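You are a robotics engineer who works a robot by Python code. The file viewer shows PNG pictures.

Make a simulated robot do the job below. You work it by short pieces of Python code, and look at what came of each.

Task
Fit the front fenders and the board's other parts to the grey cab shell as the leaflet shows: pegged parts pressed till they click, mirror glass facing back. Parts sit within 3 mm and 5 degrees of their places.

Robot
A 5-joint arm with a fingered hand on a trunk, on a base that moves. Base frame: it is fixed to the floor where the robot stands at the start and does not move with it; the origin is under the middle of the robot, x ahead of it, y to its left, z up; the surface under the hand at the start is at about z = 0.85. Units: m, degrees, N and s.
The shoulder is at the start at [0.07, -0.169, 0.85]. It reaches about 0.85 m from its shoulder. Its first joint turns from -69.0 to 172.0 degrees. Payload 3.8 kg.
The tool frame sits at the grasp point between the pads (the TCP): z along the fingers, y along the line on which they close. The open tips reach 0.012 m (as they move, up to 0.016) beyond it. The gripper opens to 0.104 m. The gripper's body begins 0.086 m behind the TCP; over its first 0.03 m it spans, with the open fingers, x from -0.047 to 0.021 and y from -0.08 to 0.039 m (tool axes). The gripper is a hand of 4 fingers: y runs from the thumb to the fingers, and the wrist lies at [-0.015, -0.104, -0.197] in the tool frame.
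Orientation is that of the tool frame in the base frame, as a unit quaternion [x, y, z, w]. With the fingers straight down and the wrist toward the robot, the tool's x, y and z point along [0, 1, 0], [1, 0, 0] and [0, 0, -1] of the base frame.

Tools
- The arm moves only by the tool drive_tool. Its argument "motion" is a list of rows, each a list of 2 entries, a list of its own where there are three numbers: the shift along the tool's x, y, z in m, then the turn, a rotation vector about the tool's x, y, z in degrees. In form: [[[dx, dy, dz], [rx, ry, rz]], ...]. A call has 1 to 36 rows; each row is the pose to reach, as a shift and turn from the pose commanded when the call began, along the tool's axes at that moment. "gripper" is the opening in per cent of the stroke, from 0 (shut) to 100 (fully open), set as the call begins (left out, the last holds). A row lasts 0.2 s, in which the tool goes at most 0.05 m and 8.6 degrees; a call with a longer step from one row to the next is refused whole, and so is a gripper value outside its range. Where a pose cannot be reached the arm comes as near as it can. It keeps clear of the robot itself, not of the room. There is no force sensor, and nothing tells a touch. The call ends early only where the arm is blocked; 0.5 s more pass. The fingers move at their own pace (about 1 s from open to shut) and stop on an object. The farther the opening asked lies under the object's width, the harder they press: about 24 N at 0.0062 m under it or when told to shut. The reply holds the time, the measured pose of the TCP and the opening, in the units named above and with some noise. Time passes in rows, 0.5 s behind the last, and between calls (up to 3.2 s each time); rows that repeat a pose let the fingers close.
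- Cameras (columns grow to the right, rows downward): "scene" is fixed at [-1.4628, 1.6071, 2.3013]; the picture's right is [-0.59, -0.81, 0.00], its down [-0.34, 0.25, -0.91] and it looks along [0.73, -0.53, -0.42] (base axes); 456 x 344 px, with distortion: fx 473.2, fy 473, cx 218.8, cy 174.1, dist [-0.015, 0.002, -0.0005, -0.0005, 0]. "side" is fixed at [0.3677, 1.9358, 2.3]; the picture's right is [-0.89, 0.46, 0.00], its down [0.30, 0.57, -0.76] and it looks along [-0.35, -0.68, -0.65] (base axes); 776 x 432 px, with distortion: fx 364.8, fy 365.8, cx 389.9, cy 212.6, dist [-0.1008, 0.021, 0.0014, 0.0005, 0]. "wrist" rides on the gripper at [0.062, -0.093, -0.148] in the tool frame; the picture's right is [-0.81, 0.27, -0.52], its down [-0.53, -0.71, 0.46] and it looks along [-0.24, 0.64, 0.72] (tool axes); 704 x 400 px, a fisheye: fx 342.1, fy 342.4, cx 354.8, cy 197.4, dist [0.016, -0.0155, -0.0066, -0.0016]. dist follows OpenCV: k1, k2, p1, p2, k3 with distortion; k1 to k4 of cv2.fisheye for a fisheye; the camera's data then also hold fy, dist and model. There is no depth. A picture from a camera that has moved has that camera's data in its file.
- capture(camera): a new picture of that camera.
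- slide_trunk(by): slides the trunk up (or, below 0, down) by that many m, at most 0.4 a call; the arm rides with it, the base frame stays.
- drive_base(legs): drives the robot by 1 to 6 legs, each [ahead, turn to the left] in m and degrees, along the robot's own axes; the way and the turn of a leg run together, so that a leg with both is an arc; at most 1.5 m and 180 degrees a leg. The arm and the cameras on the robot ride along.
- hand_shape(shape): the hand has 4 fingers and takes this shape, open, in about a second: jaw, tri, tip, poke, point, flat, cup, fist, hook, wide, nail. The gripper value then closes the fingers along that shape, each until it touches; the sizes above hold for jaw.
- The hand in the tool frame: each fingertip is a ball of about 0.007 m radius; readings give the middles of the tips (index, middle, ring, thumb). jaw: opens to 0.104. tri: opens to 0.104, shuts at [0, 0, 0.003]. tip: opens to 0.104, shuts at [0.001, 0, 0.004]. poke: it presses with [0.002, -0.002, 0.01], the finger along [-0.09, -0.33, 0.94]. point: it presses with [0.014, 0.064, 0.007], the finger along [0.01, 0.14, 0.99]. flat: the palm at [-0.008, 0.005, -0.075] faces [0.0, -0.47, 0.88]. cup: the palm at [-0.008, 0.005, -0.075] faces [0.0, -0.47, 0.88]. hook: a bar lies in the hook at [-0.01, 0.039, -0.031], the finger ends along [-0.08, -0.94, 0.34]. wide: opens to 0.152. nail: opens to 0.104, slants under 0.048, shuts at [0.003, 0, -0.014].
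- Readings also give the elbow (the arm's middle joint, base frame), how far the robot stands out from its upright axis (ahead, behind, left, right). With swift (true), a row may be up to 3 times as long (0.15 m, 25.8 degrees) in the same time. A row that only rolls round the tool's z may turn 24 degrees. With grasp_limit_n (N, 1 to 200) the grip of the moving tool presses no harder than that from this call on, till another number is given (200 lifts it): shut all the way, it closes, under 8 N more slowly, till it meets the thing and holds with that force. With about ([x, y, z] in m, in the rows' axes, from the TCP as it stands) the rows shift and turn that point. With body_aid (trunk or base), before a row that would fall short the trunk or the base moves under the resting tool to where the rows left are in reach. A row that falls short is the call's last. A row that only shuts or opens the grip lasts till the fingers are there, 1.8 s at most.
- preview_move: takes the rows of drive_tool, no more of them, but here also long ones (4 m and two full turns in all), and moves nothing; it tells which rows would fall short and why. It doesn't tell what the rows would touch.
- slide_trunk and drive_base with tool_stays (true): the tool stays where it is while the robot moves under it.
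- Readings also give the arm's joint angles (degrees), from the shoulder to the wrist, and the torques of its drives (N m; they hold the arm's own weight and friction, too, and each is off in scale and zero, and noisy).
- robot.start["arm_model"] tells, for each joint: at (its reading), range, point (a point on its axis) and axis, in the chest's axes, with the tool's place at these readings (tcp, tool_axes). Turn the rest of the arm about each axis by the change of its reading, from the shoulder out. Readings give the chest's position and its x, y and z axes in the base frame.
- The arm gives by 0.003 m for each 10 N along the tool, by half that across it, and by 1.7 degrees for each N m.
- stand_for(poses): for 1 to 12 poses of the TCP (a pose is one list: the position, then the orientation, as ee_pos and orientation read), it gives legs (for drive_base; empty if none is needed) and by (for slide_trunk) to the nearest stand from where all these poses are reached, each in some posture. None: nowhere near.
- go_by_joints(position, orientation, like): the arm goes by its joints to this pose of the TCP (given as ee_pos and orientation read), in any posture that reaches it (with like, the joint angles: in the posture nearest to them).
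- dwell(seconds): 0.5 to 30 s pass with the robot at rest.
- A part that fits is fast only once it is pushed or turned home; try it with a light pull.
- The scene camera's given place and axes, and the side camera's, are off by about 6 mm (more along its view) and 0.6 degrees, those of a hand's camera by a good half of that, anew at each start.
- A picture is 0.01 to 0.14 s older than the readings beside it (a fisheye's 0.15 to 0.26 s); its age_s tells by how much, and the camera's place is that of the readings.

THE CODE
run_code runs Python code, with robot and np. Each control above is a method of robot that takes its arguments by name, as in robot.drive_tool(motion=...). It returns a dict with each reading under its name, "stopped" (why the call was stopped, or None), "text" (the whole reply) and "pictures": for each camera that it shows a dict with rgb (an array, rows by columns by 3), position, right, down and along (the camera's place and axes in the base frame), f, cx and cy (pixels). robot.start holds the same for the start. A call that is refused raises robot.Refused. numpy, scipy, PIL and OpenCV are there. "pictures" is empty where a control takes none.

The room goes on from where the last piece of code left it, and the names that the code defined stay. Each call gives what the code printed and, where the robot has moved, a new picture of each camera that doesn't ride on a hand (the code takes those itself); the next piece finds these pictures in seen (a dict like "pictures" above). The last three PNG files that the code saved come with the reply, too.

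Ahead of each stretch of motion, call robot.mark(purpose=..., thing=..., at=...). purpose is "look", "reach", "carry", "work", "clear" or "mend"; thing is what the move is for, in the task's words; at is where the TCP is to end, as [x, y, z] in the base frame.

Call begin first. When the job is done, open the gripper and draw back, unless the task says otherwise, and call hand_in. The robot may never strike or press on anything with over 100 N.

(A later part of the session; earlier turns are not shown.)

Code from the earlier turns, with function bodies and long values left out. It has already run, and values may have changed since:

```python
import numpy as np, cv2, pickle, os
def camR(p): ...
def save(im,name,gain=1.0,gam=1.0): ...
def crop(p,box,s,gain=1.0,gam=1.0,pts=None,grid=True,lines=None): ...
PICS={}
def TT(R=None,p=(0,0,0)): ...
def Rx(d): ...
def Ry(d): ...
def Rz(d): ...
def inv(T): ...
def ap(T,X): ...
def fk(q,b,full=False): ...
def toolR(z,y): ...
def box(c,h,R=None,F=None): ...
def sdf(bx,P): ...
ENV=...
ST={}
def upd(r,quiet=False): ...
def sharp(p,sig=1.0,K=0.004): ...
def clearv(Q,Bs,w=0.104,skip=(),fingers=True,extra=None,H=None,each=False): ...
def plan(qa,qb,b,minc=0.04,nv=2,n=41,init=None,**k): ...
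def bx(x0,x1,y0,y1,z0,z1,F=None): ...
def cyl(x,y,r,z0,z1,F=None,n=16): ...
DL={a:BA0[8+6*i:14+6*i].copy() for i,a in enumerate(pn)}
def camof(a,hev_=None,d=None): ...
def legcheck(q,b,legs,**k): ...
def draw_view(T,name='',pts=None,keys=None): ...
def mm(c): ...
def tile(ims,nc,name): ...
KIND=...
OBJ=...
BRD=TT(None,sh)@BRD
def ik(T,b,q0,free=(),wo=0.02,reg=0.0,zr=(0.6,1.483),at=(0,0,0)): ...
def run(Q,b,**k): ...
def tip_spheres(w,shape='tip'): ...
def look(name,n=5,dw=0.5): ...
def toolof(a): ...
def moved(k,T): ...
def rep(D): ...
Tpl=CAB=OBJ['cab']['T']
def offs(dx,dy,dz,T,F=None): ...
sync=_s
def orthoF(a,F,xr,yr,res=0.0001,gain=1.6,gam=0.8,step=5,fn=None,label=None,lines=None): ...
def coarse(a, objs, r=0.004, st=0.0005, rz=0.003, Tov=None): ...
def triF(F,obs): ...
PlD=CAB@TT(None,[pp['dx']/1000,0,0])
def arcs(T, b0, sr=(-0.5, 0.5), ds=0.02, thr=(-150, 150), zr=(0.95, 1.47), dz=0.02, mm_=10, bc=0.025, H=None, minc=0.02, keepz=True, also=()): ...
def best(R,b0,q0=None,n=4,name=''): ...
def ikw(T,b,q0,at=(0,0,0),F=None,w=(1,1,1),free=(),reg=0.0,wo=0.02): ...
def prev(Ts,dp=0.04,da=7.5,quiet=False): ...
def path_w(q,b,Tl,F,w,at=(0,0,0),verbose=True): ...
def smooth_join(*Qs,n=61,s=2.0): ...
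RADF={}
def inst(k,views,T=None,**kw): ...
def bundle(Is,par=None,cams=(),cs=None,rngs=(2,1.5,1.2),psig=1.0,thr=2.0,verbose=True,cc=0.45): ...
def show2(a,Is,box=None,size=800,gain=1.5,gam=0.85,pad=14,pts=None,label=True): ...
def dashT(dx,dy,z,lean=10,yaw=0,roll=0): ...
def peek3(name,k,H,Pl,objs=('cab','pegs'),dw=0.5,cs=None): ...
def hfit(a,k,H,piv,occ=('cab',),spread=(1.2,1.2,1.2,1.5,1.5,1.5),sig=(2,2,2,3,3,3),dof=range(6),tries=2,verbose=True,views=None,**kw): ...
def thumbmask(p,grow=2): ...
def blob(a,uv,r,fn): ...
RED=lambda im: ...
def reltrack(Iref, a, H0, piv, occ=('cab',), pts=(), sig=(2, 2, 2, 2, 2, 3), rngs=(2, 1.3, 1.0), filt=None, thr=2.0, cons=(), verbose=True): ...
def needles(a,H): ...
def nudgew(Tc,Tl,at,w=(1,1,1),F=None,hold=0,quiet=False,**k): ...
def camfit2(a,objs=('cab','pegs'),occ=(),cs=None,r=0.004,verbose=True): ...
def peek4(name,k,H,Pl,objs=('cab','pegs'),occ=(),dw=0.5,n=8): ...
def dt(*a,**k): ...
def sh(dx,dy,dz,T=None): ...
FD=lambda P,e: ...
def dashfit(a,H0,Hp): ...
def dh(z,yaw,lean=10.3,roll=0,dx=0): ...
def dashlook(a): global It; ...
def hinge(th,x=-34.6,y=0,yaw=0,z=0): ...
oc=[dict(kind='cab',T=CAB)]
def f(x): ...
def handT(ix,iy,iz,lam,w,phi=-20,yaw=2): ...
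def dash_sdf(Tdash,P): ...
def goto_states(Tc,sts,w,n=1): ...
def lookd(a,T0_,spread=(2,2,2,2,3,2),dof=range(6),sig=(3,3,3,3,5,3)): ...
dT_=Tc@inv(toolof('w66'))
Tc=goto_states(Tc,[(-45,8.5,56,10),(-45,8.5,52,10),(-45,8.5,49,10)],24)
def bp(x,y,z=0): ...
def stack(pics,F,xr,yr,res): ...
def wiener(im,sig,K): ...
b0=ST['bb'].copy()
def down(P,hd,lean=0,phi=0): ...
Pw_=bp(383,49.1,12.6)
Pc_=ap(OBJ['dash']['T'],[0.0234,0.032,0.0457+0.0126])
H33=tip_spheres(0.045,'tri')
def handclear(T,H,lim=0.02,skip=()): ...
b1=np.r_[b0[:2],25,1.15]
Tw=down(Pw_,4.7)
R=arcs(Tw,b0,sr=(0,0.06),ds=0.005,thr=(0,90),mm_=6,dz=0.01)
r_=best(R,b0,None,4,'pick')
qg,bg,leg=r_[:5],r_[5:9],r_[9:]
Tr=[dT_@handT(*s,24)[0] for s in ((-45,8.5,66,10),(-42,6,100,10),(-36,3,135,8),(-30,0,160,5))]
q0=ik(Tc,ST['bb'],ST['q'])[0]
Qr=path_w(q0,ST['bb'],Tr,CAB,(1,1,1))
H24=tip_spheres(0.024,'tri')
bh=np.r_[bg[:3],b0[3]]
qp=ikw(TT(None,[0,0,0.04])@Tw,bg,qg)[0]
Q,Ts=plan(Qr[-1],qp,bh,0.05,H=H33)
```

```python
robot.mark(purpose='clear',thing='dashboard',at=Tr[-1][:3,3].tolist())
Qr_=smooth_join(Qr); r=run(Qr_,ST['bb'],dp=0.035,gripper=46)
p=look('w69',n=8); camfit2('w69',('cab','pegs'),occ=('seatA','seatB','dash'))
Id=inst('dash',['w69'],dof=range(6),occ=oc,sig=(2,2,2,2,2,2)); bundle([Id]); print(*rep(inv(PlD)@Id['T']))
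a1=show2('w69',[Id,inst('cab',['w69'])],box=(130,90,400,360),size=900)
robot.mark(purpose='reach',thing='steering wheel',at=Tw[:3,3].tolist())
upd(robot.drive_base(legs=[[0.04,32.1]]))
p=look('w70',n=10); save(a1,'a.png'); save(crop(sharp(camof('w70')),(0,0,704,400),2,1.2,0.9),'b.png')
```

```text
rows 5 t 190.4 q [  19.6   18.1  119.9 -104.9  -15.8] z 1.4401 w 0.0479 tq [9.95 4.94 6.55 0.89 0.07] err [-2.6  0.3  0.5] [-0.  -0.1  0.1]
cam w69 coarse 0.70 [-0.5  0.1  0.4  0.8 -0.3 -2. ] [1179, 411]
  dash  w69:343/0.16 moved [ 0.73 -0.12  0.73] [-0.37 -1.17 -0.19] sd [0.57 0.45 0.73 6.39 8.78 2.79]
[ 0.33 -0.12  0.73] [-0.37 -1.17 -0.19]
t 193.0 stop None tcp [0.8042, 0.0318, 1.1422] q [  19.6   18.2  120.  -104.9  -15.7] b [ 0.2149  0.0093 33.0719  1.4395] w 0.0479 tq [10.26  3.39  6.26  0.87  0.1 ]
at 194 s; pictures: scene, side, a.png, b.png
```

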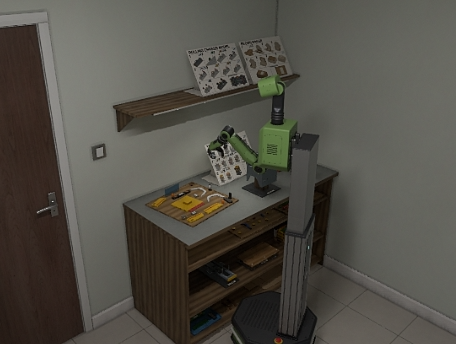

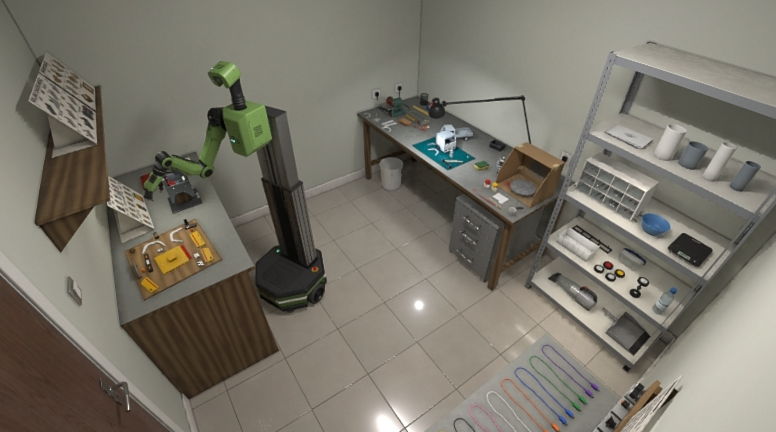

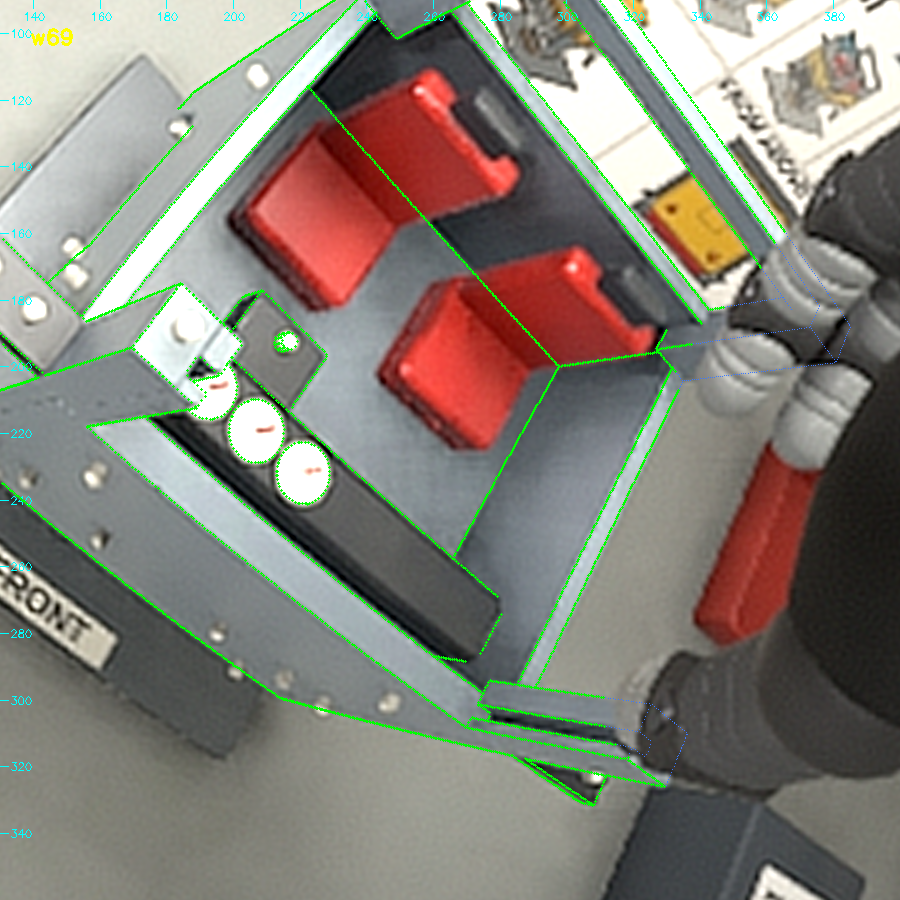

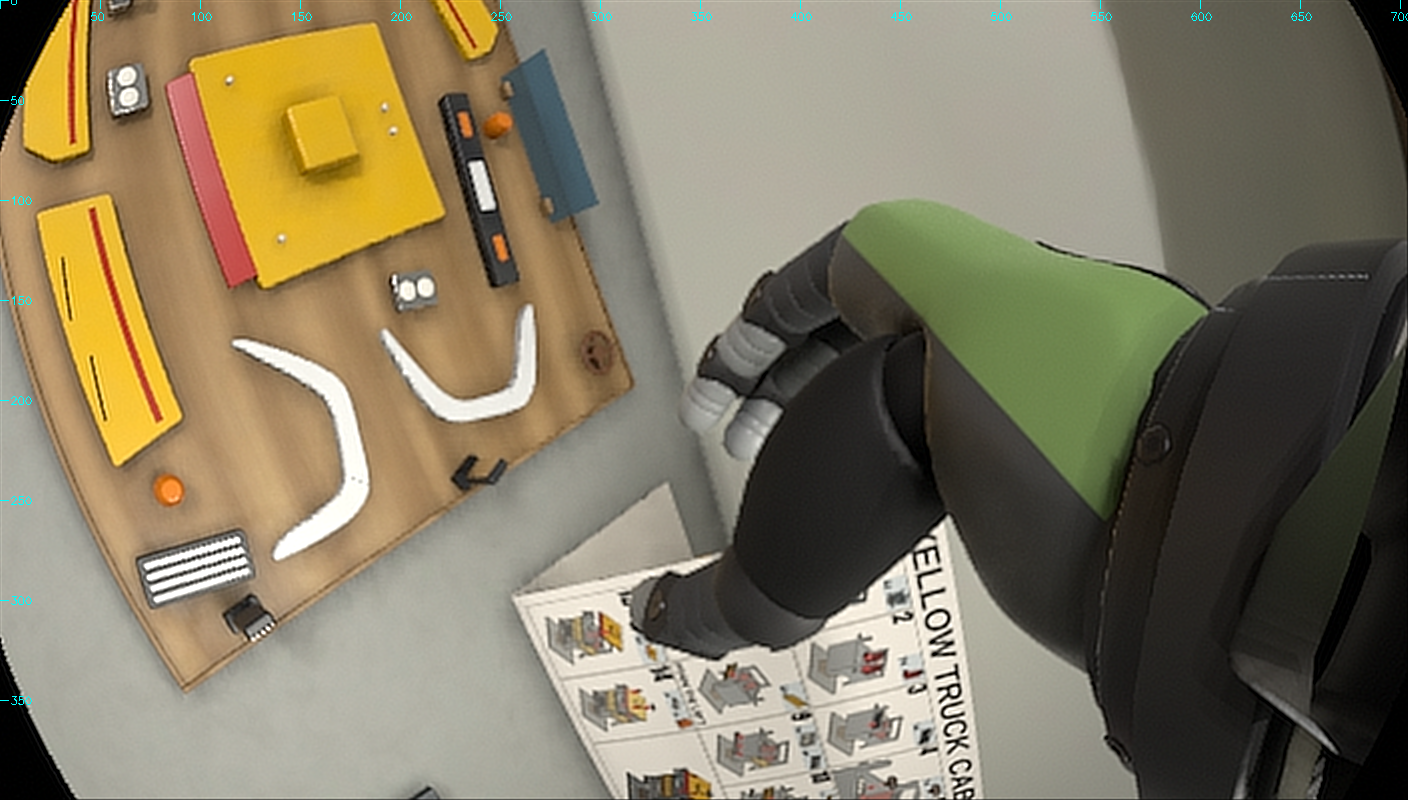

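```python
BOARD=['roof','panel','doorR','doorL','grille','bumper','hl1','hl2']
camfit2('w70',BOARD)
q,b,T=sync(); print(q,b)
qg,bg,d,a=ikw(Tw,np.r_[b[:3],1.23],qg); print(qg,d,a)
qp=ikw(TT(None,[0,0,0.045])@Tw,bg,qg)[0]
Q,Ts=plan(q,qp,b,0.05,H=H33); cl=clearv(Q,b,H=H33,each=True); print(cl)
if prev(Ts):
    run(Q,b); p=look('w71',n=8,dw=0.5)
    upd(robot.slide_trunk(by=round(1.23-ST['b'][3],3)))
    p=look('w72',n=12); save(crop(sharp(camof('w72')),(100,100,500,400),3.2,1.3,0.85),'a.png')
```

```text
cam w70 coarse 0.84 [ 0.   0.3 -1.7  0.6 -1.5 -0.5] [558, 431, 90, 135, 58, 213, 45, 46]
[  19.5899   18.1895  119.7256 -104.5286  -15.6965] [ 0.2151  0.0114 33.0078  1.4402]
[ 58.4328  17.915   32.953  -56.6705  15.8548] 0.00011266587318278395 [ 0.2017 -0.0004  0.1346]
{}
8 every row is in reach
rows 8 t 195.6 q [ 58.3  18.3  42.5 -66.4  15.7] z 1.4402 w 0.0479 tq [18.6   4.1   8.35  0.77  0.08] err [-3.2  1.5 -1. ] [-0.1  0.3  0. ]
t 199.1 stop None tcp [1.0396, 0.0859, 0.9188] q [ 58.4  18.4  42.4 -66.3  15.6] b [ 0.2156  0.0114 33.0385  1.2293] w 0.0479 tq [18.55  3.64  7.86  0.96  0.05]
at 200 s; pictures: scene, side, a.png
```

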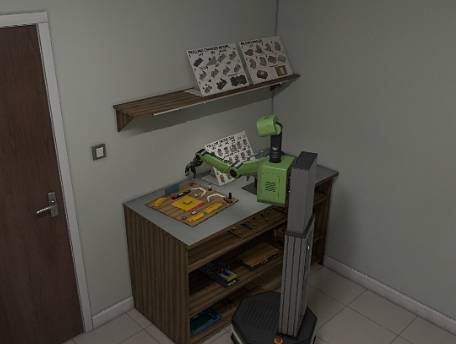

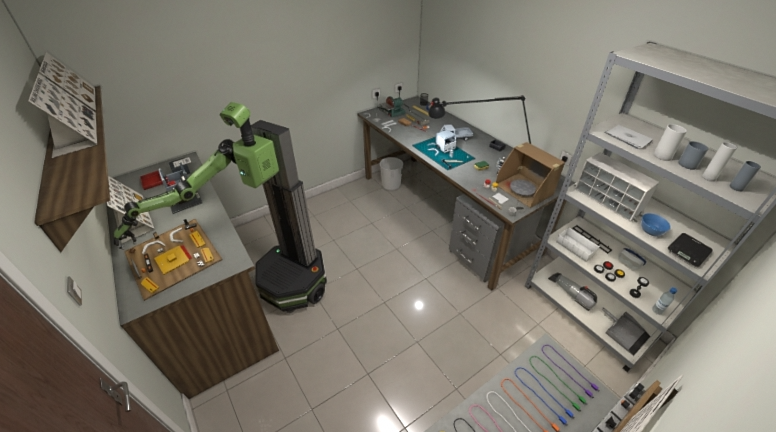

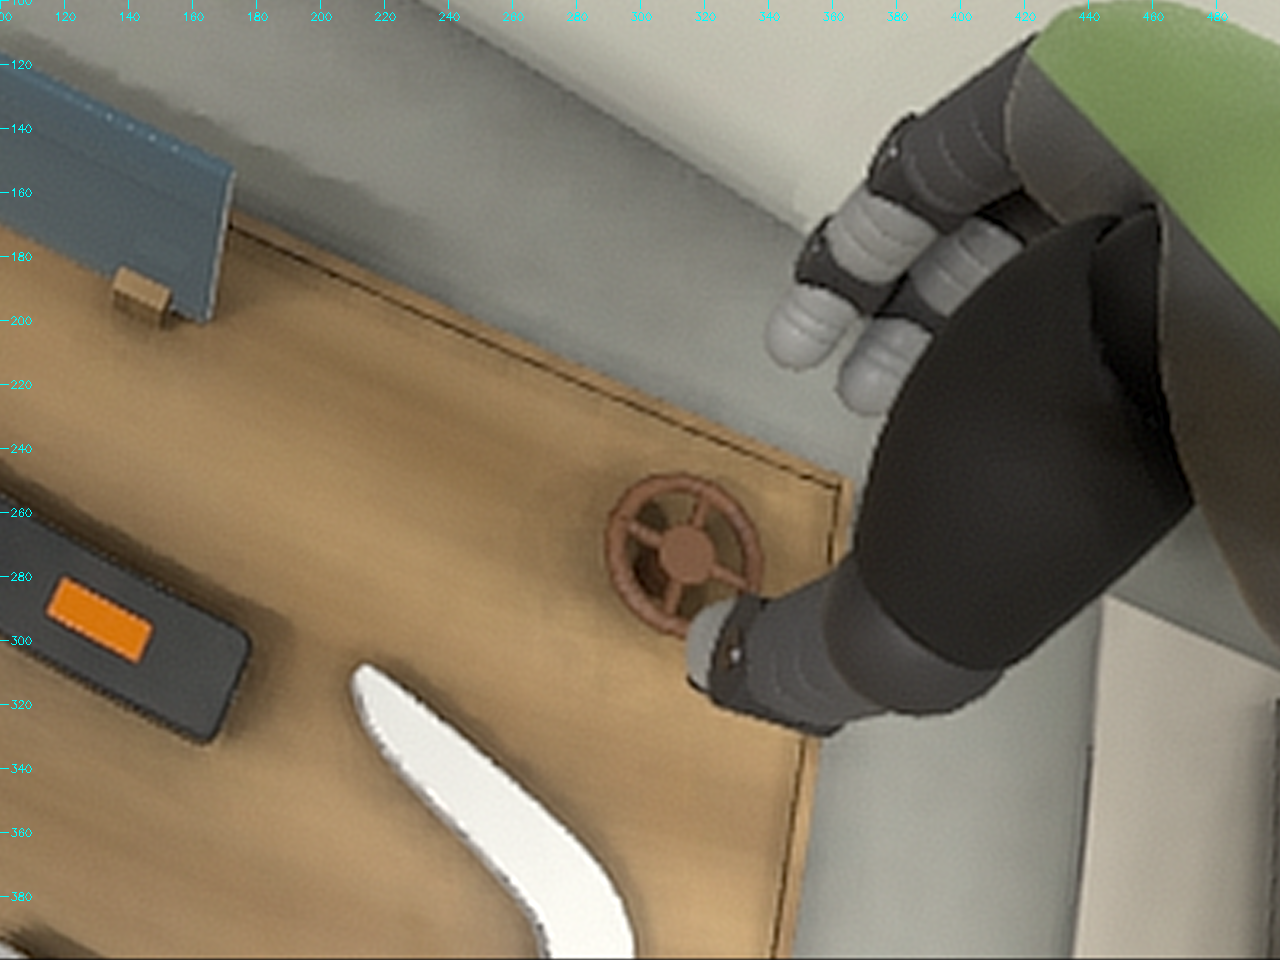

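```python
camfit2('w71',BOARD); camfit2('w72',['bumper','hl2','roof'],cs=[.001]*3+[.0015]*3,r=0.002)
Pw=triF(BRD,[('w9',(302.5,334.5)),('w26',(431.5,80)),('w2',(144.7,67)),('w72',(314.5,273))])
Fw=BRD@TT(None,Pw/1000)
tile([crop(sharp(camof('w72')),(280,240,350,310),11,2.0,0.8),orthoF('w72',Fw@TT(None,[0,0,-0.0018]),(-23,23),(-23,23),0.00006,gain=2,gam=0.8,step=5),orthoF('w71',Fw@TT(None,[0,0,-0.0018]),(-23,23),(-23,23),0.00006,gain=2,gam=0.8,step=5),orthoF('w70',Fw@TT(None,[0,0,-0.0018]),(-23,23),(-23,23),0.00006,gain=2,gam=0.8,step=5)],2,'a.png')
```

```text
cam w71 coarse 0.88 [ 0.9 -1.5 -1.3  1.7 -1.3 -3.4] [111, 0, 0, 200, 0, 178, 0, 32]
cam w72 coarse 0.72 [ 0.1 -1.4 -0.3  0.  -0.2  0.4] [119, 2, 21]
[383.6  48.6  14.9] [ 0.5  0.3 -0.  -0.3  0.4 -0.5 -0.4  0.5]
at 200 s; pictures: a.png
```

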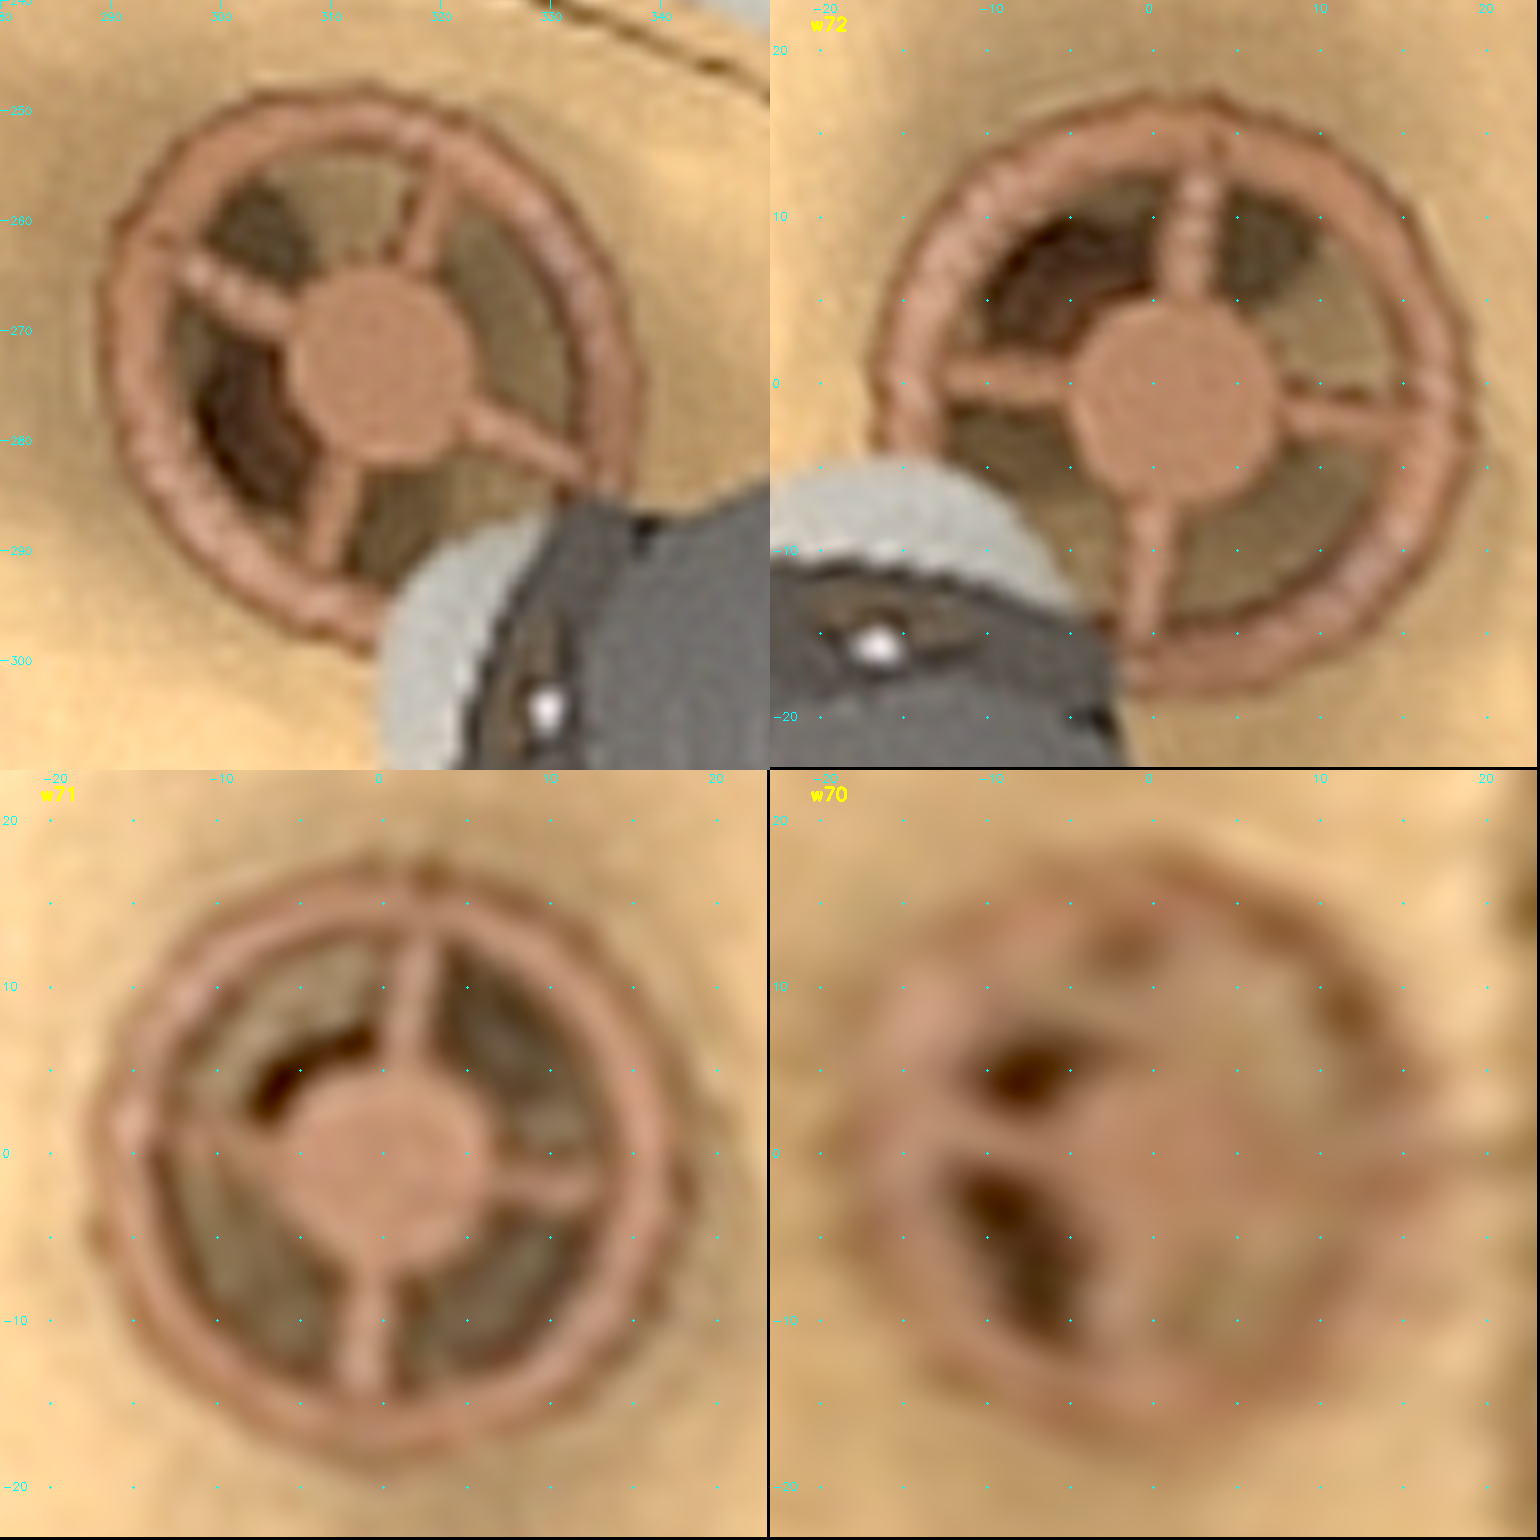

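```python
def k_wheel(c):
    c=mm(c); S=[cyl(0,0,c['rh'],0,c['h'],n=20)]; n=24; L=c['R']*np.tan(np.pi/n)
    for i in range(4): S.append(bx(c['rh']*0.95,c['R']-c['rt']*0.5,-c['rs'],c['rs'],c['z']-c['rs'],c['z']+c['rs'],F=TT(Rz(90*i))))
    for i in range(n): S.append(bx(c['R']-c['rt'],c['R']+c['rt'],-L,L,c['z']-c['rt'],c['z']+c['rt'],F=TT(Rz(360/n*(i+0.5)))))
    return S
KIND['wheel']=(k_wheel,dict(rh=6.1,h=14.9,R=16.0,rt=1.9,rs=1.1,z=13.6)); RADF['wheel']=lambda c:[0]+[c['rs']]*4+[c['rt']]*24
def FW(P,e):
    r=np.hypot(P[:,0],P[:,1]); u=P[:,:2]/r[:,None]; rad=np.abs((e[:,:2]*u).sum(1)); tan=np.abs(e[:,0]*u[:,1]-e[:,1]*u[:,0])
    return (r<6.9)|((r<13.2)&(rad>0.9))|((r>13.2)&(tan>0.9))
def addobj(k,kind,T,mirror=None,sp=0.001):
    OBJ[k]=dict(kind=kind,T=T.copy(),onboard=True,sp=sp)
    if mirror is not None: OBJ[k]['mirror']=mirror
    for a,p in PICS.items():
        if p.get('scene') is not None and not a.startswith('h_'): p['scene'][k]=(0,T.copy())
addobj('wheel','wheel',BRD@TT(Rz(-6),[0.3838,0.0483,0]),sp=0.0006)
vw=['w9','w26','w70','w71','w72']
Iw=inst('wheel',vw,dof=(0,1,5),filt=FW); oth=[inst(k,['w70','w71','w72'],sp=0.002) for k in ('bumper','roof','hl2','doorL','panel')]
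bundle([Iw]+oth,par={'wheel':True},cams=['w70','w71','w72'],rngs=(1.8,1.3,1.0,1.0),psig=0.7)
OBJ['wheel']['T']=Iw['T'].copy(); print(rep(inv(BRD)@Iw['T']))
tile([show2(a,[Iw],size=600,gain=1.8,pad=6) for a in ('w72','w71','w70','w26')],2,'a.png')
```

```text
wheel  w9:208/0.46 w26:208/0.43 w70:162/0.42 w71:268/0.19 w72:229/0.26 moved [-0.5  -0.07  0.  ] [ 0.    0.   -1.16] sd [0.15 0.14 8.73]
  bumper  w70:264/0.21 w71:256/0.40 w72:192/0.36
  roof  w70:731/0.29 w71:139/0.35 w72:27/0.15
  hl2  w70:83/0.48 w71:38/0.19 w72:5/0.62
  doorL  w70:169/0.16 w71:255/0.27
  panel  w70:448/0.12
  cam w70 [-0.   0.1 -1.9  0.3 -0.9 -1.3]
  cam w71 [ 0.8 -0.9 -0.8  1.6 -1.8 -1.9]
  cam w72 [-0.3 -1.1  0.2 -2.5  0.3  3.3]
wheel {'rh': 6.22, 'h': 14.68, 'R': 16.09, 'rt': 2.18, 'rs': 1.35, 'z': 13.93}
(array([383.3 ,  48.28,   0.  ]), array([ 0.  ,  0.  , -7.16]))
at 200 s; pictures: a.png
```

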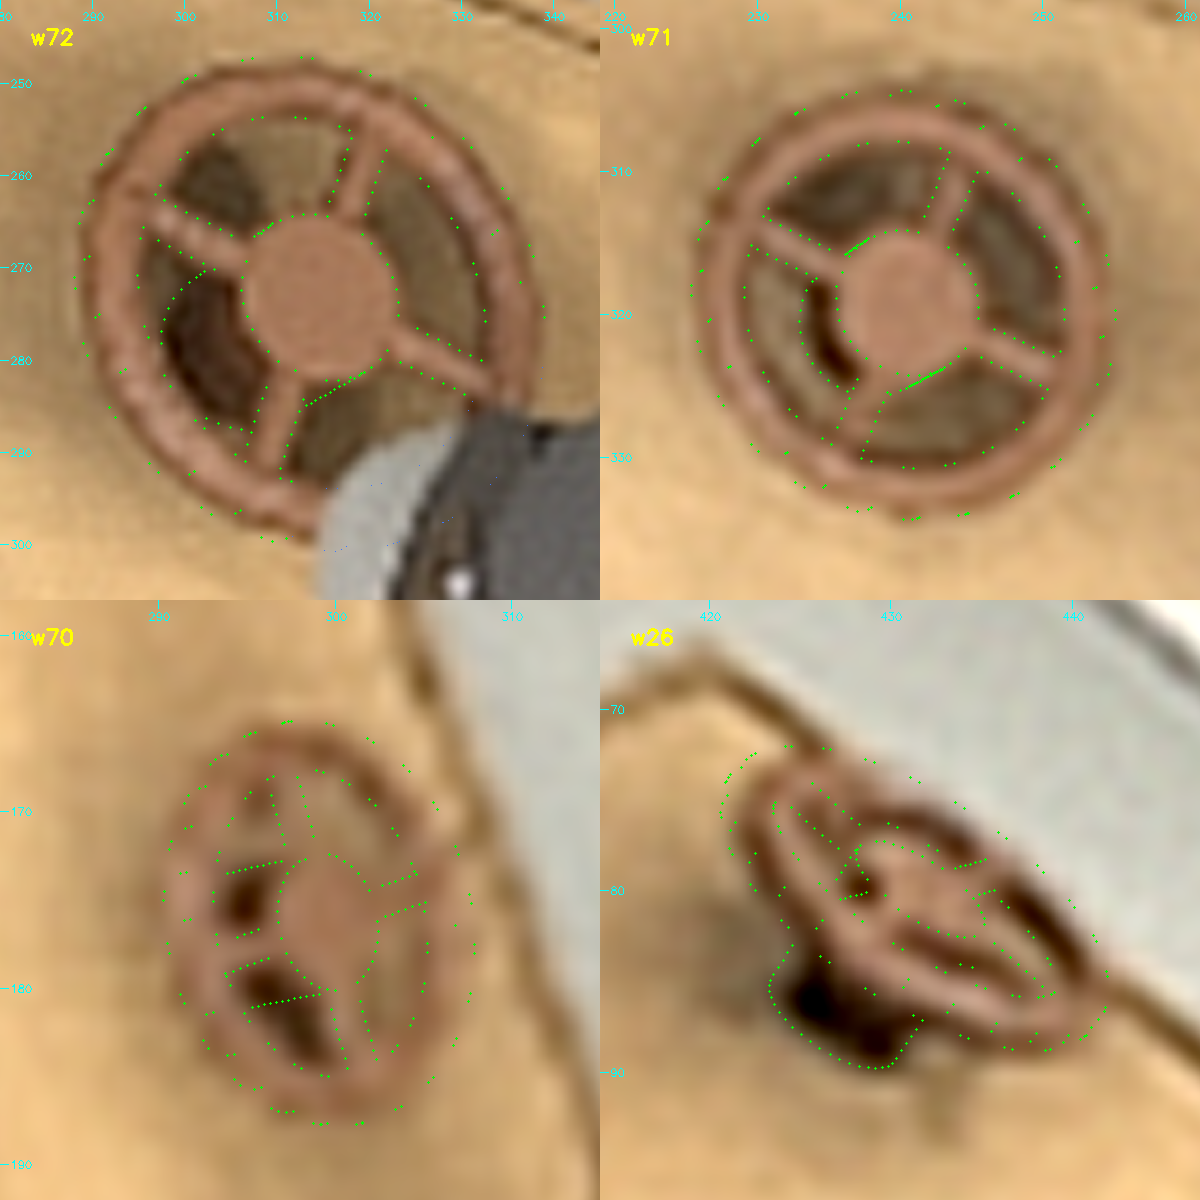

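```python
q,b,T=sync(); ST['bb']=b.copy(); Tc=fk(q,b); dT_=Tc@inv(toolof('w72')); print(rep(inv(toolof('w72'))@Tc))
Gw=down([0,0,0.0144],0); Tw=OBJ['wheel']['T']@Gw
Tc=nudgew(Tc,[dT_@TT(None,[0,0,h])@Tw for h in (0.034,0.02,0.008,0.002,0)],(0,0,0),(1,1,0.3))
p=look('w73',n=8); p['mask']=thumbmask(p)
Iw=inst('wheel',['w73'],filt=FW); DL['w73']=np.zeros(6); d,s=coarse('w73',['wheel','bumper'],r=0.003); DL['w73'][:3]=-camR(camof('w73')).T@d
bundle([Iw,inst('bumper',['w73'],sp=0.002)],cams=['w73'],cs=[.0015]*3+[.002]*3)
print('tips in wheel',(ap(inv(Iw['T'])@toolof('w73'),p['tips'][[0,1,3]])*1000).round(1))
save(show2('w73',[Iw],size=800,gain=1.6,pad=40),'a.png')
```

```text
(array([-0.54, -0.44,  0.02]), array([-0.06, -0.07, -0.22]))
end q [ 58.1  18.   34.1 -57.5  15. ] mm 0.00 deg [-0.31 -0.01 -2.29]
nudge t 201.4 None w 0.0479 tq [19.2   3.93  8.54  0.78  0.  ] []
  wheel  w73:191/0.41
  bumper  w73:165/0.16
  cam w73 [-0.2 -0.9 -1.1  1.2 -1.  -1.5]
tips in wheel [[ 31.3   9.3  15.6]
 [ 30.   -9.2  15.3]
 [-32.1   2.7  15.8]]
at 202 s; pictures: scene, side, a.png
```

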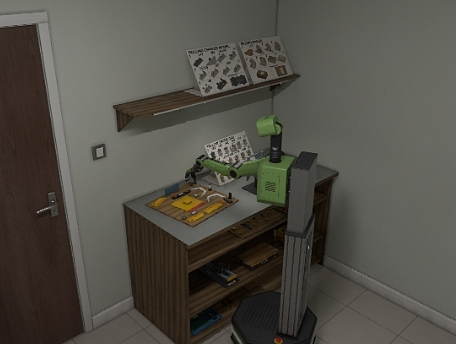

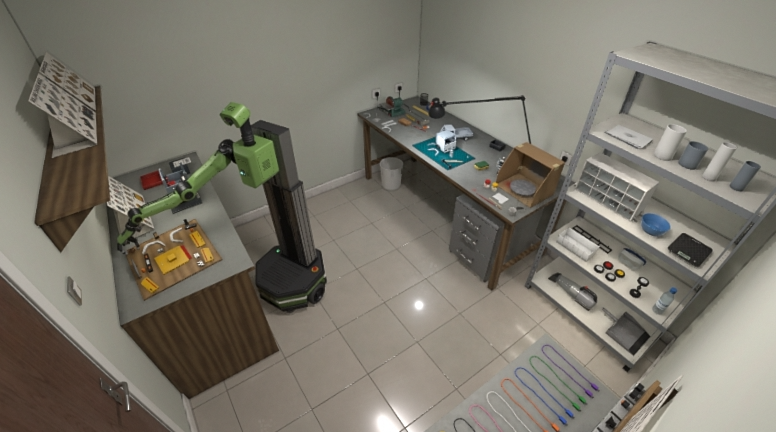

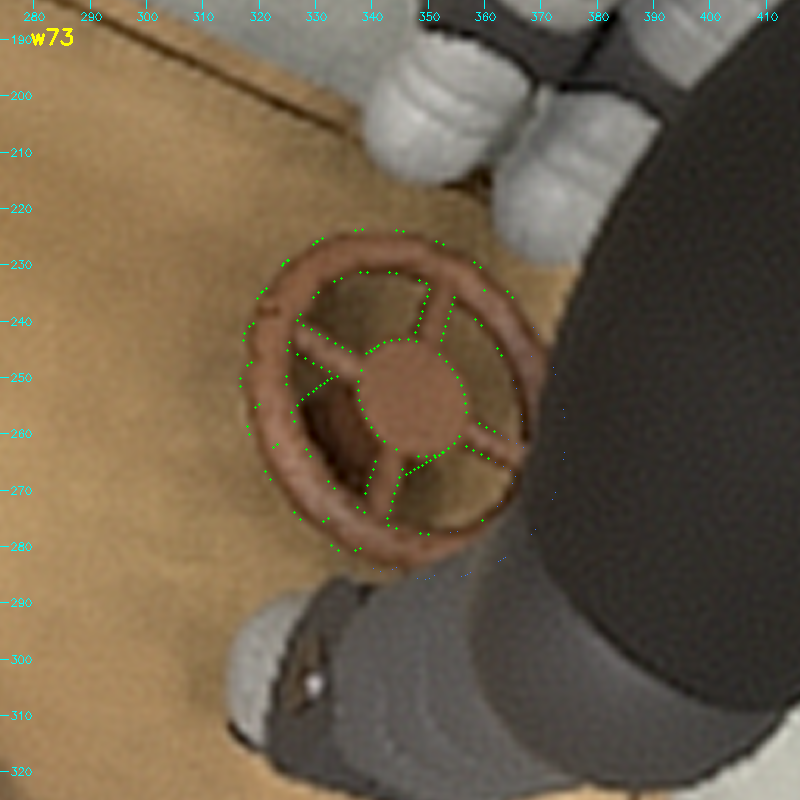

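```python
Tc=nudgew(Tc,[offs(0.0005,-0.0005,-0.001,Tc,Iw['T'])],(0,0,0),(1,1,1),gripper=0,grasp_limit_n=16,hold=2)
p=look('w74',n=8); p['mask']=thumbmask(p); print(p['tips'])
H0=inv(toolof('w73'))@Iw['T']; pvW=[0,0,0.014]
Ih=hfit('w74','wheel',H0,pvW,occ=(),filt=FW,tries=3,spread=(1.5,1.5,0.7,2,2,3),sig=(3,3,0.7,4,4,6))
print('tips in wheel',(ap(inv(Ih['T']),p['tips'][[0,1,3]])*1000).round(1))
save(show2('w74',[Ih],size=800,gain=1.6,pad=40),'a.png')
```

```text
end q [ 58.3  18.   33.5 -57.   15. ] mm 0.00 deg [0. 0. 0.]
nudge t 203.0 None w 0.0293 tq [19.12  3.51  7.8   0.82  0.02] []
[[ 0.01    0.0199  0.0037]
 [-0.0086  0.021   0.0048]
 [-0.0245 -0.0068 -0.0606]
 [ 0.0001 -0.0234  0.0027]]
  hfit w74 score 86 change at piv [-0.33 -0.51 -0.05] [ 1.49 -1.14  1.35]
  hfit w74 score 86 change at piv [-0.33 -0.5  -0.03] [ 1.66 -1.29  1.8 ]
  hfit w74 score 85 change at piv [-0.33 -0.51 -0.04] [ 1.6  -1.3   1.64]
tips in wheel [[ 20.4  10.7  14.6]
 [ 20.3  -8.   14.1]
 [-23.4   3.5  16.6]]
at 203 s; pictures: scene, side, a.png
```

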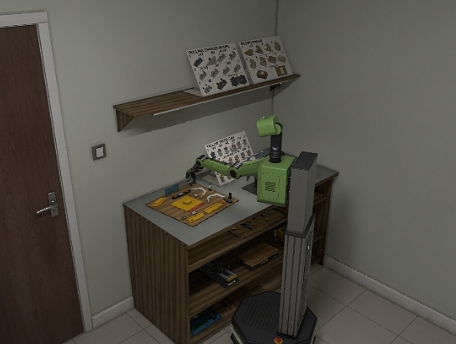

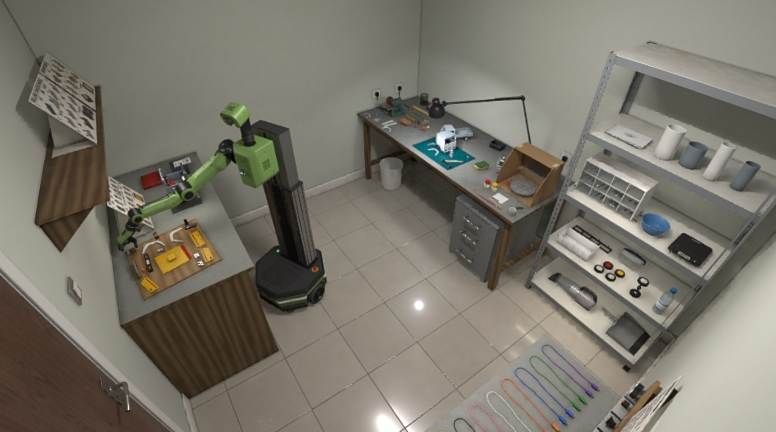

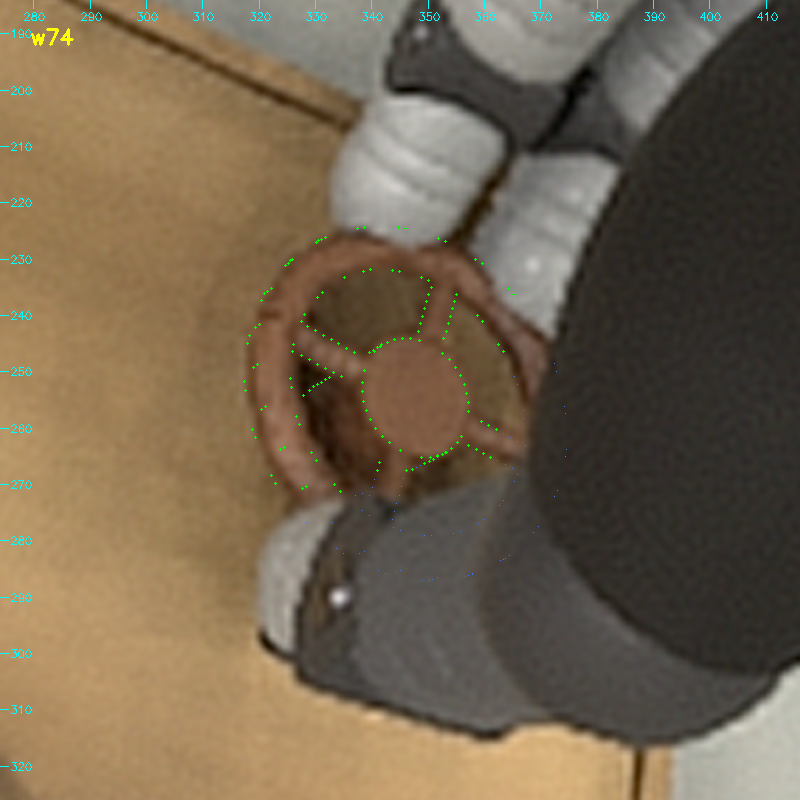

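```python
HW=Ih['T'].copy(); moved('wheel',toolof('w73')@HW)
# the bracket's peg from all views since the dashboard was seated
for a in ('w67','w68','w69'): PICS[a]['scene']['dash']=(OBJ['dash']['ver'],OBJ['dash']['T'])
Id=inst('dash',['w68','w69'],PlD,dof=(0,1,5),occ=oc,sig=(1,1,1,1,1,1)); bundle([Id]); OBJ['dash']['T']=Id['T'].copy()
cd=KIND['dash'][1]; PlW=OBJ['dash']['T']@TT(None,np.array([cd['px'],(cd['by0']+cd['by1'])/2,cd['bz1']])/1000); print(rep(inv(CAB)@PlW))
b0=ST['bb'].copy(); HSw=np.r_[tip_spheres(0.031,'tri'),[[*ap(HW,[0,0,0.012]),0.019]]]
for yw in (90,-90):
    Tq=PlW@TT(Rz(yw),[0,0,0.003])@inv(HW); print(yw,handclear(PlW@TT(Rz(yw))@inv(HW),tip_spheres(0.031,'tri'),0.012))
    R=arcs(Tq,b0,sr=(-0.45,0.02),thr=(-90,90),mm_=8,dz=0.02); best(R,b0,ST['q'],5,'place %d'%yw)
```

```text
dash  w68:172/0.29 w69:340/0.26 moved [-0.52 -0.01  0.  ] [ 0.  0. -0.] sd [0.06 0.06 2.1 ]
(array([-21.45,  32.02,  45.65]), array([ 0.,  0., -0.]))
90 {'c_sideL': 7.8, 'dash': 1.0}
place 90 c2.86 q [-45. 126.  64.  66.  74.] b [ 0.037 -0.098 30.076  1.229] leg [-0.21  -2.888] m 21
place 90 c2.92 q [-37. 137.  94.  55.  65.] b [0.216 0.011 4.943 1.229] leg [  0.   -28.02] m 10
place 90 c2.93 q [-44. 127.  67.  65.  73.] b [ 0.052 -0.084 27.473  1.229] leg [-0.19 -5.49] m 20
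place 90 c2.93 q [-45. 125.  61.  67.  75.] b [ 0.022 -0.113 32.726  1.229] leg [-0.23  -0.237] m 21
place 90 c2.99 q [-43. 128.  70.  64.  72.] b [ 0.067 -0.071 24.916  1.229] leg [-0.17  -8.047] m 19
-90 {'c_sideL': 8.3, 'dash': 1.5, 'dashk': 11.9}
place -90 c6.13 q [ 38.  44.  36. -98. 109.] b [-0.04  -0.252 58.825  1.47 ] leg [-0.37  25.862] m 17
place -90 c6.15 q [  36.   43.   41. -100.  108.] b [-0.033 -0.232 55.826  1.47 ] leg [-0.35  22.863] m 15
place -90 c6.16 q [ 40.  46.  30. -96. 109.] b [-0.045 -0.273 62.131  1.47 ] leg [-0.39  29.168] m 18
place -90 c6.17 q [  34.   42.   46. -102.  107.] b [-0.024 -0.213 53.056  1.47 ] leg [-0.33  20.092] m 13
place -90 c6.18 q [  32.   41.   51. -104.  107.] b [-0.015 -0.194 50.47   1.47 ] leg [-0.31  17.506] m 11
at 203 s; pictures: none, as the robot has not moved
```

```python
import inspect, os
import types
out=[]
for k,v in list(globals().items()):
    if isinstance(v,types.FunctionType) and v.__globals__ is globals():
        try:
            s=str(inspect.signature(v))
            import re
            s=re.sub(r'array\([^)]*\)','arr',s).replace(' ','')
            out.append(k+s[:130])
        except Exception as e: pass
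print('; '.join(out)[:6900])
```

```text
U(v); camR(p); proj(p,X); ray(p,uv); onplane(p,uv,P0,n); onz(p,uv,z); tri(obs); ortho(p,O,ex,ey,xr,yr,res); save(im,name,gain=1.0,gam=1.0); crop(p,box,s,gain=1.0,gam=1.0,pts=None,grid=True,lines=None); snap(name,cam='wrist',n=5); px(box,s,x,y); W(x,y); C(x,y); W2(x,y); rodr(a,th); TT(R=None,p=(0,0,0)); Rx(d); Ry(d); Rz(d); inv(T); ap(T,X); chestT(b); fk(q,b,full=False); skel(q,b); perr(T,Tg); poseT(r); baseof(r); qof(r); toolR(z,y); rel(Tc,T); adj(p,d); D3(x,y); C3(x,y); W3(x,y); box(c,h,R=None,F=None); sdf(bx,P); line(a,b,n); hand_spheres(w=0.104); body_spheres(q,b,w=0.104,fingers=True); clear(q,b,w=0.104,skip=(),fingers=True,extra=None); vcam(T); freeness(uv); look_opt(PTS,N,b,seeds,zr=(0.9,1.48),minc=0.04,free_b=False); draw_view(T,name='',pts=None,keys=None); upd(r,quiet=False); interpT(A,B,t); dist(A,B); resample(Ts,dp=0.04,da=7.0,ease=True); jpath(qs,b,n=30); pathclear(Q,b,**k); drive(Ts,Tc=None,dp=0.04,da=7.5,ease=True,hold=0,quiet=False,check=True,**k); deconv(im,sig=1.0,K=0.004); sharp(p,sig=1.0,K=0.004); rect(p,res=0.0005); grid_im(im,xr,yr,res,st=0.02,gain=1.0); bortho(p,h,xr=(-0.46,0.02),yr=(-0.02,0.44),res=0.0004,gain=1.2); A(x,y); E(x,y); camchk(p); rodv(a,th); fkv(Q,Bs); clearv(Q,Bs,w=0.104,skip=(),fingers=True,extra=None,H=None,each=False); plan(qa,qb,b,minc=0.04,nv=2,n=41,init=None,**k); prev(Ts,dp=0.04,da=7.5,quiet=False); prism(poly,z0,z1,F=None); bx(x0,x1,y0,y1,z0,z1,F=None); cyl(x,y,r,z0,z1,F=None,n=16); topo(V); inside(PL,P); occluded(PL,C,P,eps=0.0006); samples(S,C,sp=0.002,occ=(),use=None); measure(p,uv,nrm,rng=3.0,thr=2.0); valid_px(p,uv); edge_obs(p,S,T,rng=3.0,sp=0.002,occ=(),use=None,thr=2.0); edge_res(p,V,o); overlay(p,items,box,s,gain=1.3,gam=1.0,pts=None,occ=(),sh=True); dT(d); camT(p); withT(p,C);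 P5(x,y); P6(x,y); P7(x,y); g(p); cabS(c); camof(a,hev_=None,d=None); cabfit(pics,its=(3,2,1.5),OCC=None); _pa(v); _rot(v,n,a); _ang(a,c,n); wrap(a); ik_S(T,S); margin(Q); base_clear(B); self_clear(Q); stands(T,step=0.02,mm=6,zr=(0.93,1.475),bc=0.025,xr=(-0.25,0.95),yr=(-0.95,0.9)); drivecost(b0,B,legs=False); ik(T,b,q0,free=(),wo=0.02,reg=0.0,zr=(0.6,1.483),at=(0,0,0)); summ(T,name,b0=None,n=2); legpath(b,legs,n=16); legcheck(q,b,legs,**k); wire(p,keys); look(name,n=5,dw=0.5); toolcam(p); circ(im,p,box,s,P,r,col=(0,255,0)); mm(c); solids(name,par=None); wsolids(name); gradP(p,P,n); bbox_occ(name,p,others,Ts); scene_at(a); current(a,k); fit(pics,objs,par=None,dof=None,he=False,camfree=True,rngs=(3,2,1.5),pts=(),zb=False,verbose=True,sp=0.002,prior=None,psig=3.0,thr=2.; show(a,objs,box=None,s=None,gain=1.3,gam=1.0,pts=None,size=1100,pad=14,Tov=None); tile(ims,nc,name); handmask(p,grow=3); cabK(c0); roofK(c); panelK(c); doorK(c); boxK(c); dashK(c); seatK(c); onb(px_,py_,ang); refine(a,uv,r=2.5,dark=False); a9(x,y); a10(x,y); a11(x,y); a8(x,y); a7(x,y); f0(x,show=False); ftip(h); sh(dx,dy,dz,T=None); envbox(name,pad=0.001); fixed_xy(T,b,mm_=6,zr=(0.95,1.48),step=0.01,tol=0.012); lst(Q,B,n=5); Gseat(s_,phi); now(); sync(a=None); lin(q,b,Tl,at=(0,0,0),n=6); run(Q,b,**k); tip_spheres(w,shape='tip'); toolof(a); moved(k,T); rep(D); grip(g,lim=None,n=1); handpic(a,k); inhand(k,pics,T,piv,sig,rngs=(3,2,1.5,1.5),box=(260,170,440,350),s=5,par=None,pts=(),thr=2.0,name='a.png',gain=1.5,gam=0.85); setin(k,a,H); part_spheres(k,H,step=0.008); vbox(V,F,pad=0.0); setcab(); offs(dx,dy,dz,T,F=None); where(a,H,Pl); PG(*n); nudge(Tc,Tt,at,n=3,hold=0,b=None,quiet=False,**k); peek(name,k,H,Pl,objs=('cab',),dw=0.5,rngs=(2.5,1.5,1.5),cs=None); seated(a,k,Pl,dof=(2,),T0_=None,sig=None,rngs=(2.5,1.5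,1.5),piv=None,thr=2.0,use=None); ik_B(Ts,B); TTv(R,p); G1(psi); G2(phi); jc(a,c); rs(x); rs2(x); _s(a=None); pegsK(c0); pA(x,y); pB(x,y); pE(x,y); tgt(dx,dy,dz,yaw=0); seated2(a,k,Pl,T0_,dof=(0,1,3,4,5),piv=None,n=10,sig=None,spread=(1.5,1.5,1.5,2,2,3),rngs=(3.5,2.5,1.5,1.5),thr=2.0,use=None,top=3,seed=0; score(a,k,S,thr=2.0,use=None); orthoF(a,F,xr,yr,res=0.0001,gain=1.6,gam=0.8,step=5,fn=None,label=None,lines=None); camfit(a,objs=('cab','pegs'),cs=None,verbose=False,r=0.004); peek2(name,k,H,Pl,objs=('cab','pegs'),dw=0.5,cs=None); poseoff(Pl,x,y,z,rx,ry,rz); jac(q,b); tq(l); force(ls,l0s,at=(0,0,0),verbose=True); camscore(a,objs); grads(a,sig=0.8); edge_pts(a,objs,sp=0.003,Tov=None); gscore(a,uv,N,cap=8); coarse(a,objs,r=0.004,st=0.0005,rz=0.003,Tov=None); views(X,n=8,maxd=0.6,margin_=25); triF(F,obs); k_dash(c); arcend(b0,s,th); arcs(T,b0,sr=(-0.5,0.5),ds=0.02,thr=(-150,150),zr=(0.95,1.47),dz=0.02,mm_=10,bc=0.025,H=None,minc=0.02,keepz=True,also=()); acost(R,b0,q0=None); best(R,b0,q0=None,n=4,name=''); ikw(T,b,q0,at=(0,0,0),F=None,w=(1,1,1),free=(),reg=0.0,wo=0.02); Gdash(phi,dep=0.006,y=0.001); sing(Q,b); da_angle(q); path_w(q,b,Tl,F,w,at=(0,0,0),verbose=True); coarse_pose(a,k,T,piv,spread,n=1500,it=4,seed=0); partfit(a,k,T,piv,spread=(2,2,1,2,2,2),dof=(0,1,2,3,4,5),sig=None,ref=None,tries=3,rngs=(2,1.5,1.2)); dashT(dx,dy,z,lean=10,yaw=0,roll=0); smooth_join(*Qs,n=61,s=2.0); isol(I,par=None); samples2(S,rad,C,sp=0.001,occ=(),use=None); spts(s,S,rad); icam(I,a); iworld(I,a); isample(I,a,others=(),sp=None); inst(k,views,T=None,**kw); bundle(Is,par=None,cams=(),cs=None,rngs=(2,1.5,1.2),psig=1.0,thr=2.0,verbose=True,cc=0.45); icoarse(I,spread,others=(),n=1500,it=4,seed=0); show2(a,Is,box=None,size=800,gain=1.5,gam=0.85,pad=14,pts=None,label=True); peek3(name,k,H,Pl,objs=('cab','pegs'),dw=0.5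,cs=None); hfit(a,k,H,piv,occ=('cab',),spread=(1.2,1.2,1.2,1.5,1.5,1.5),sig=(2,2,2,3,3,3),dof=range(0,6),tries=2,verbose=True,views=None,**kw); thumbmask(p,grow=2); blob(a,uv,r,fn); RED(im); reltrack(Iref,a,H0,piv,occ=('cab',),pts=(),sig=(2,2,2,2,2,3),rngs=(2,1.3,1.0),filt=None,thr=2.0,cons=(),verbose=True,Hp=None); needles(a,H); nudgew(Tc,Tl,at,w=(1,1,1),F=None,hold=0,quiet=False,**k); camfit2(a,objs=('cab','pegs'),occ=(),cs=None,r=0.004,verbose=True); peek4(name,k,H,Pl,objs=('cab','pegs'),occ=(),dw=0.5,n=8); dashlook(a); dt(*a,**k); FD(P,e); dashfit(a,H0,Hp); dh(z,yaw,lean=10.3,roll=0,dx=0); hinge(th,x=-34.6,y=0,yaw=0,z=0); handT(ix,iy,iz,lam,w,phi=-20,yaw=2); dash_sdf(Tdash,P); goto_states(Tc,sts,w,n=1); lookd(a,T0_,spread=(2,2,2,2,3,2),dof=range(0,6),sig=(3,3,3,3,5,3)); bp(x,y,z=0); stack(pics,F,xr,yr,res); wiener(im,sig,K); down(P,hd,lean=0,phi=0); handclear(T,H,lim=0.02,skip=()); k_wheel(c); FW(P,e); addobj(k,kind,T,mirror=None,sp=0.001)
at 203 s; pictures: none, as the robot has not moved
```

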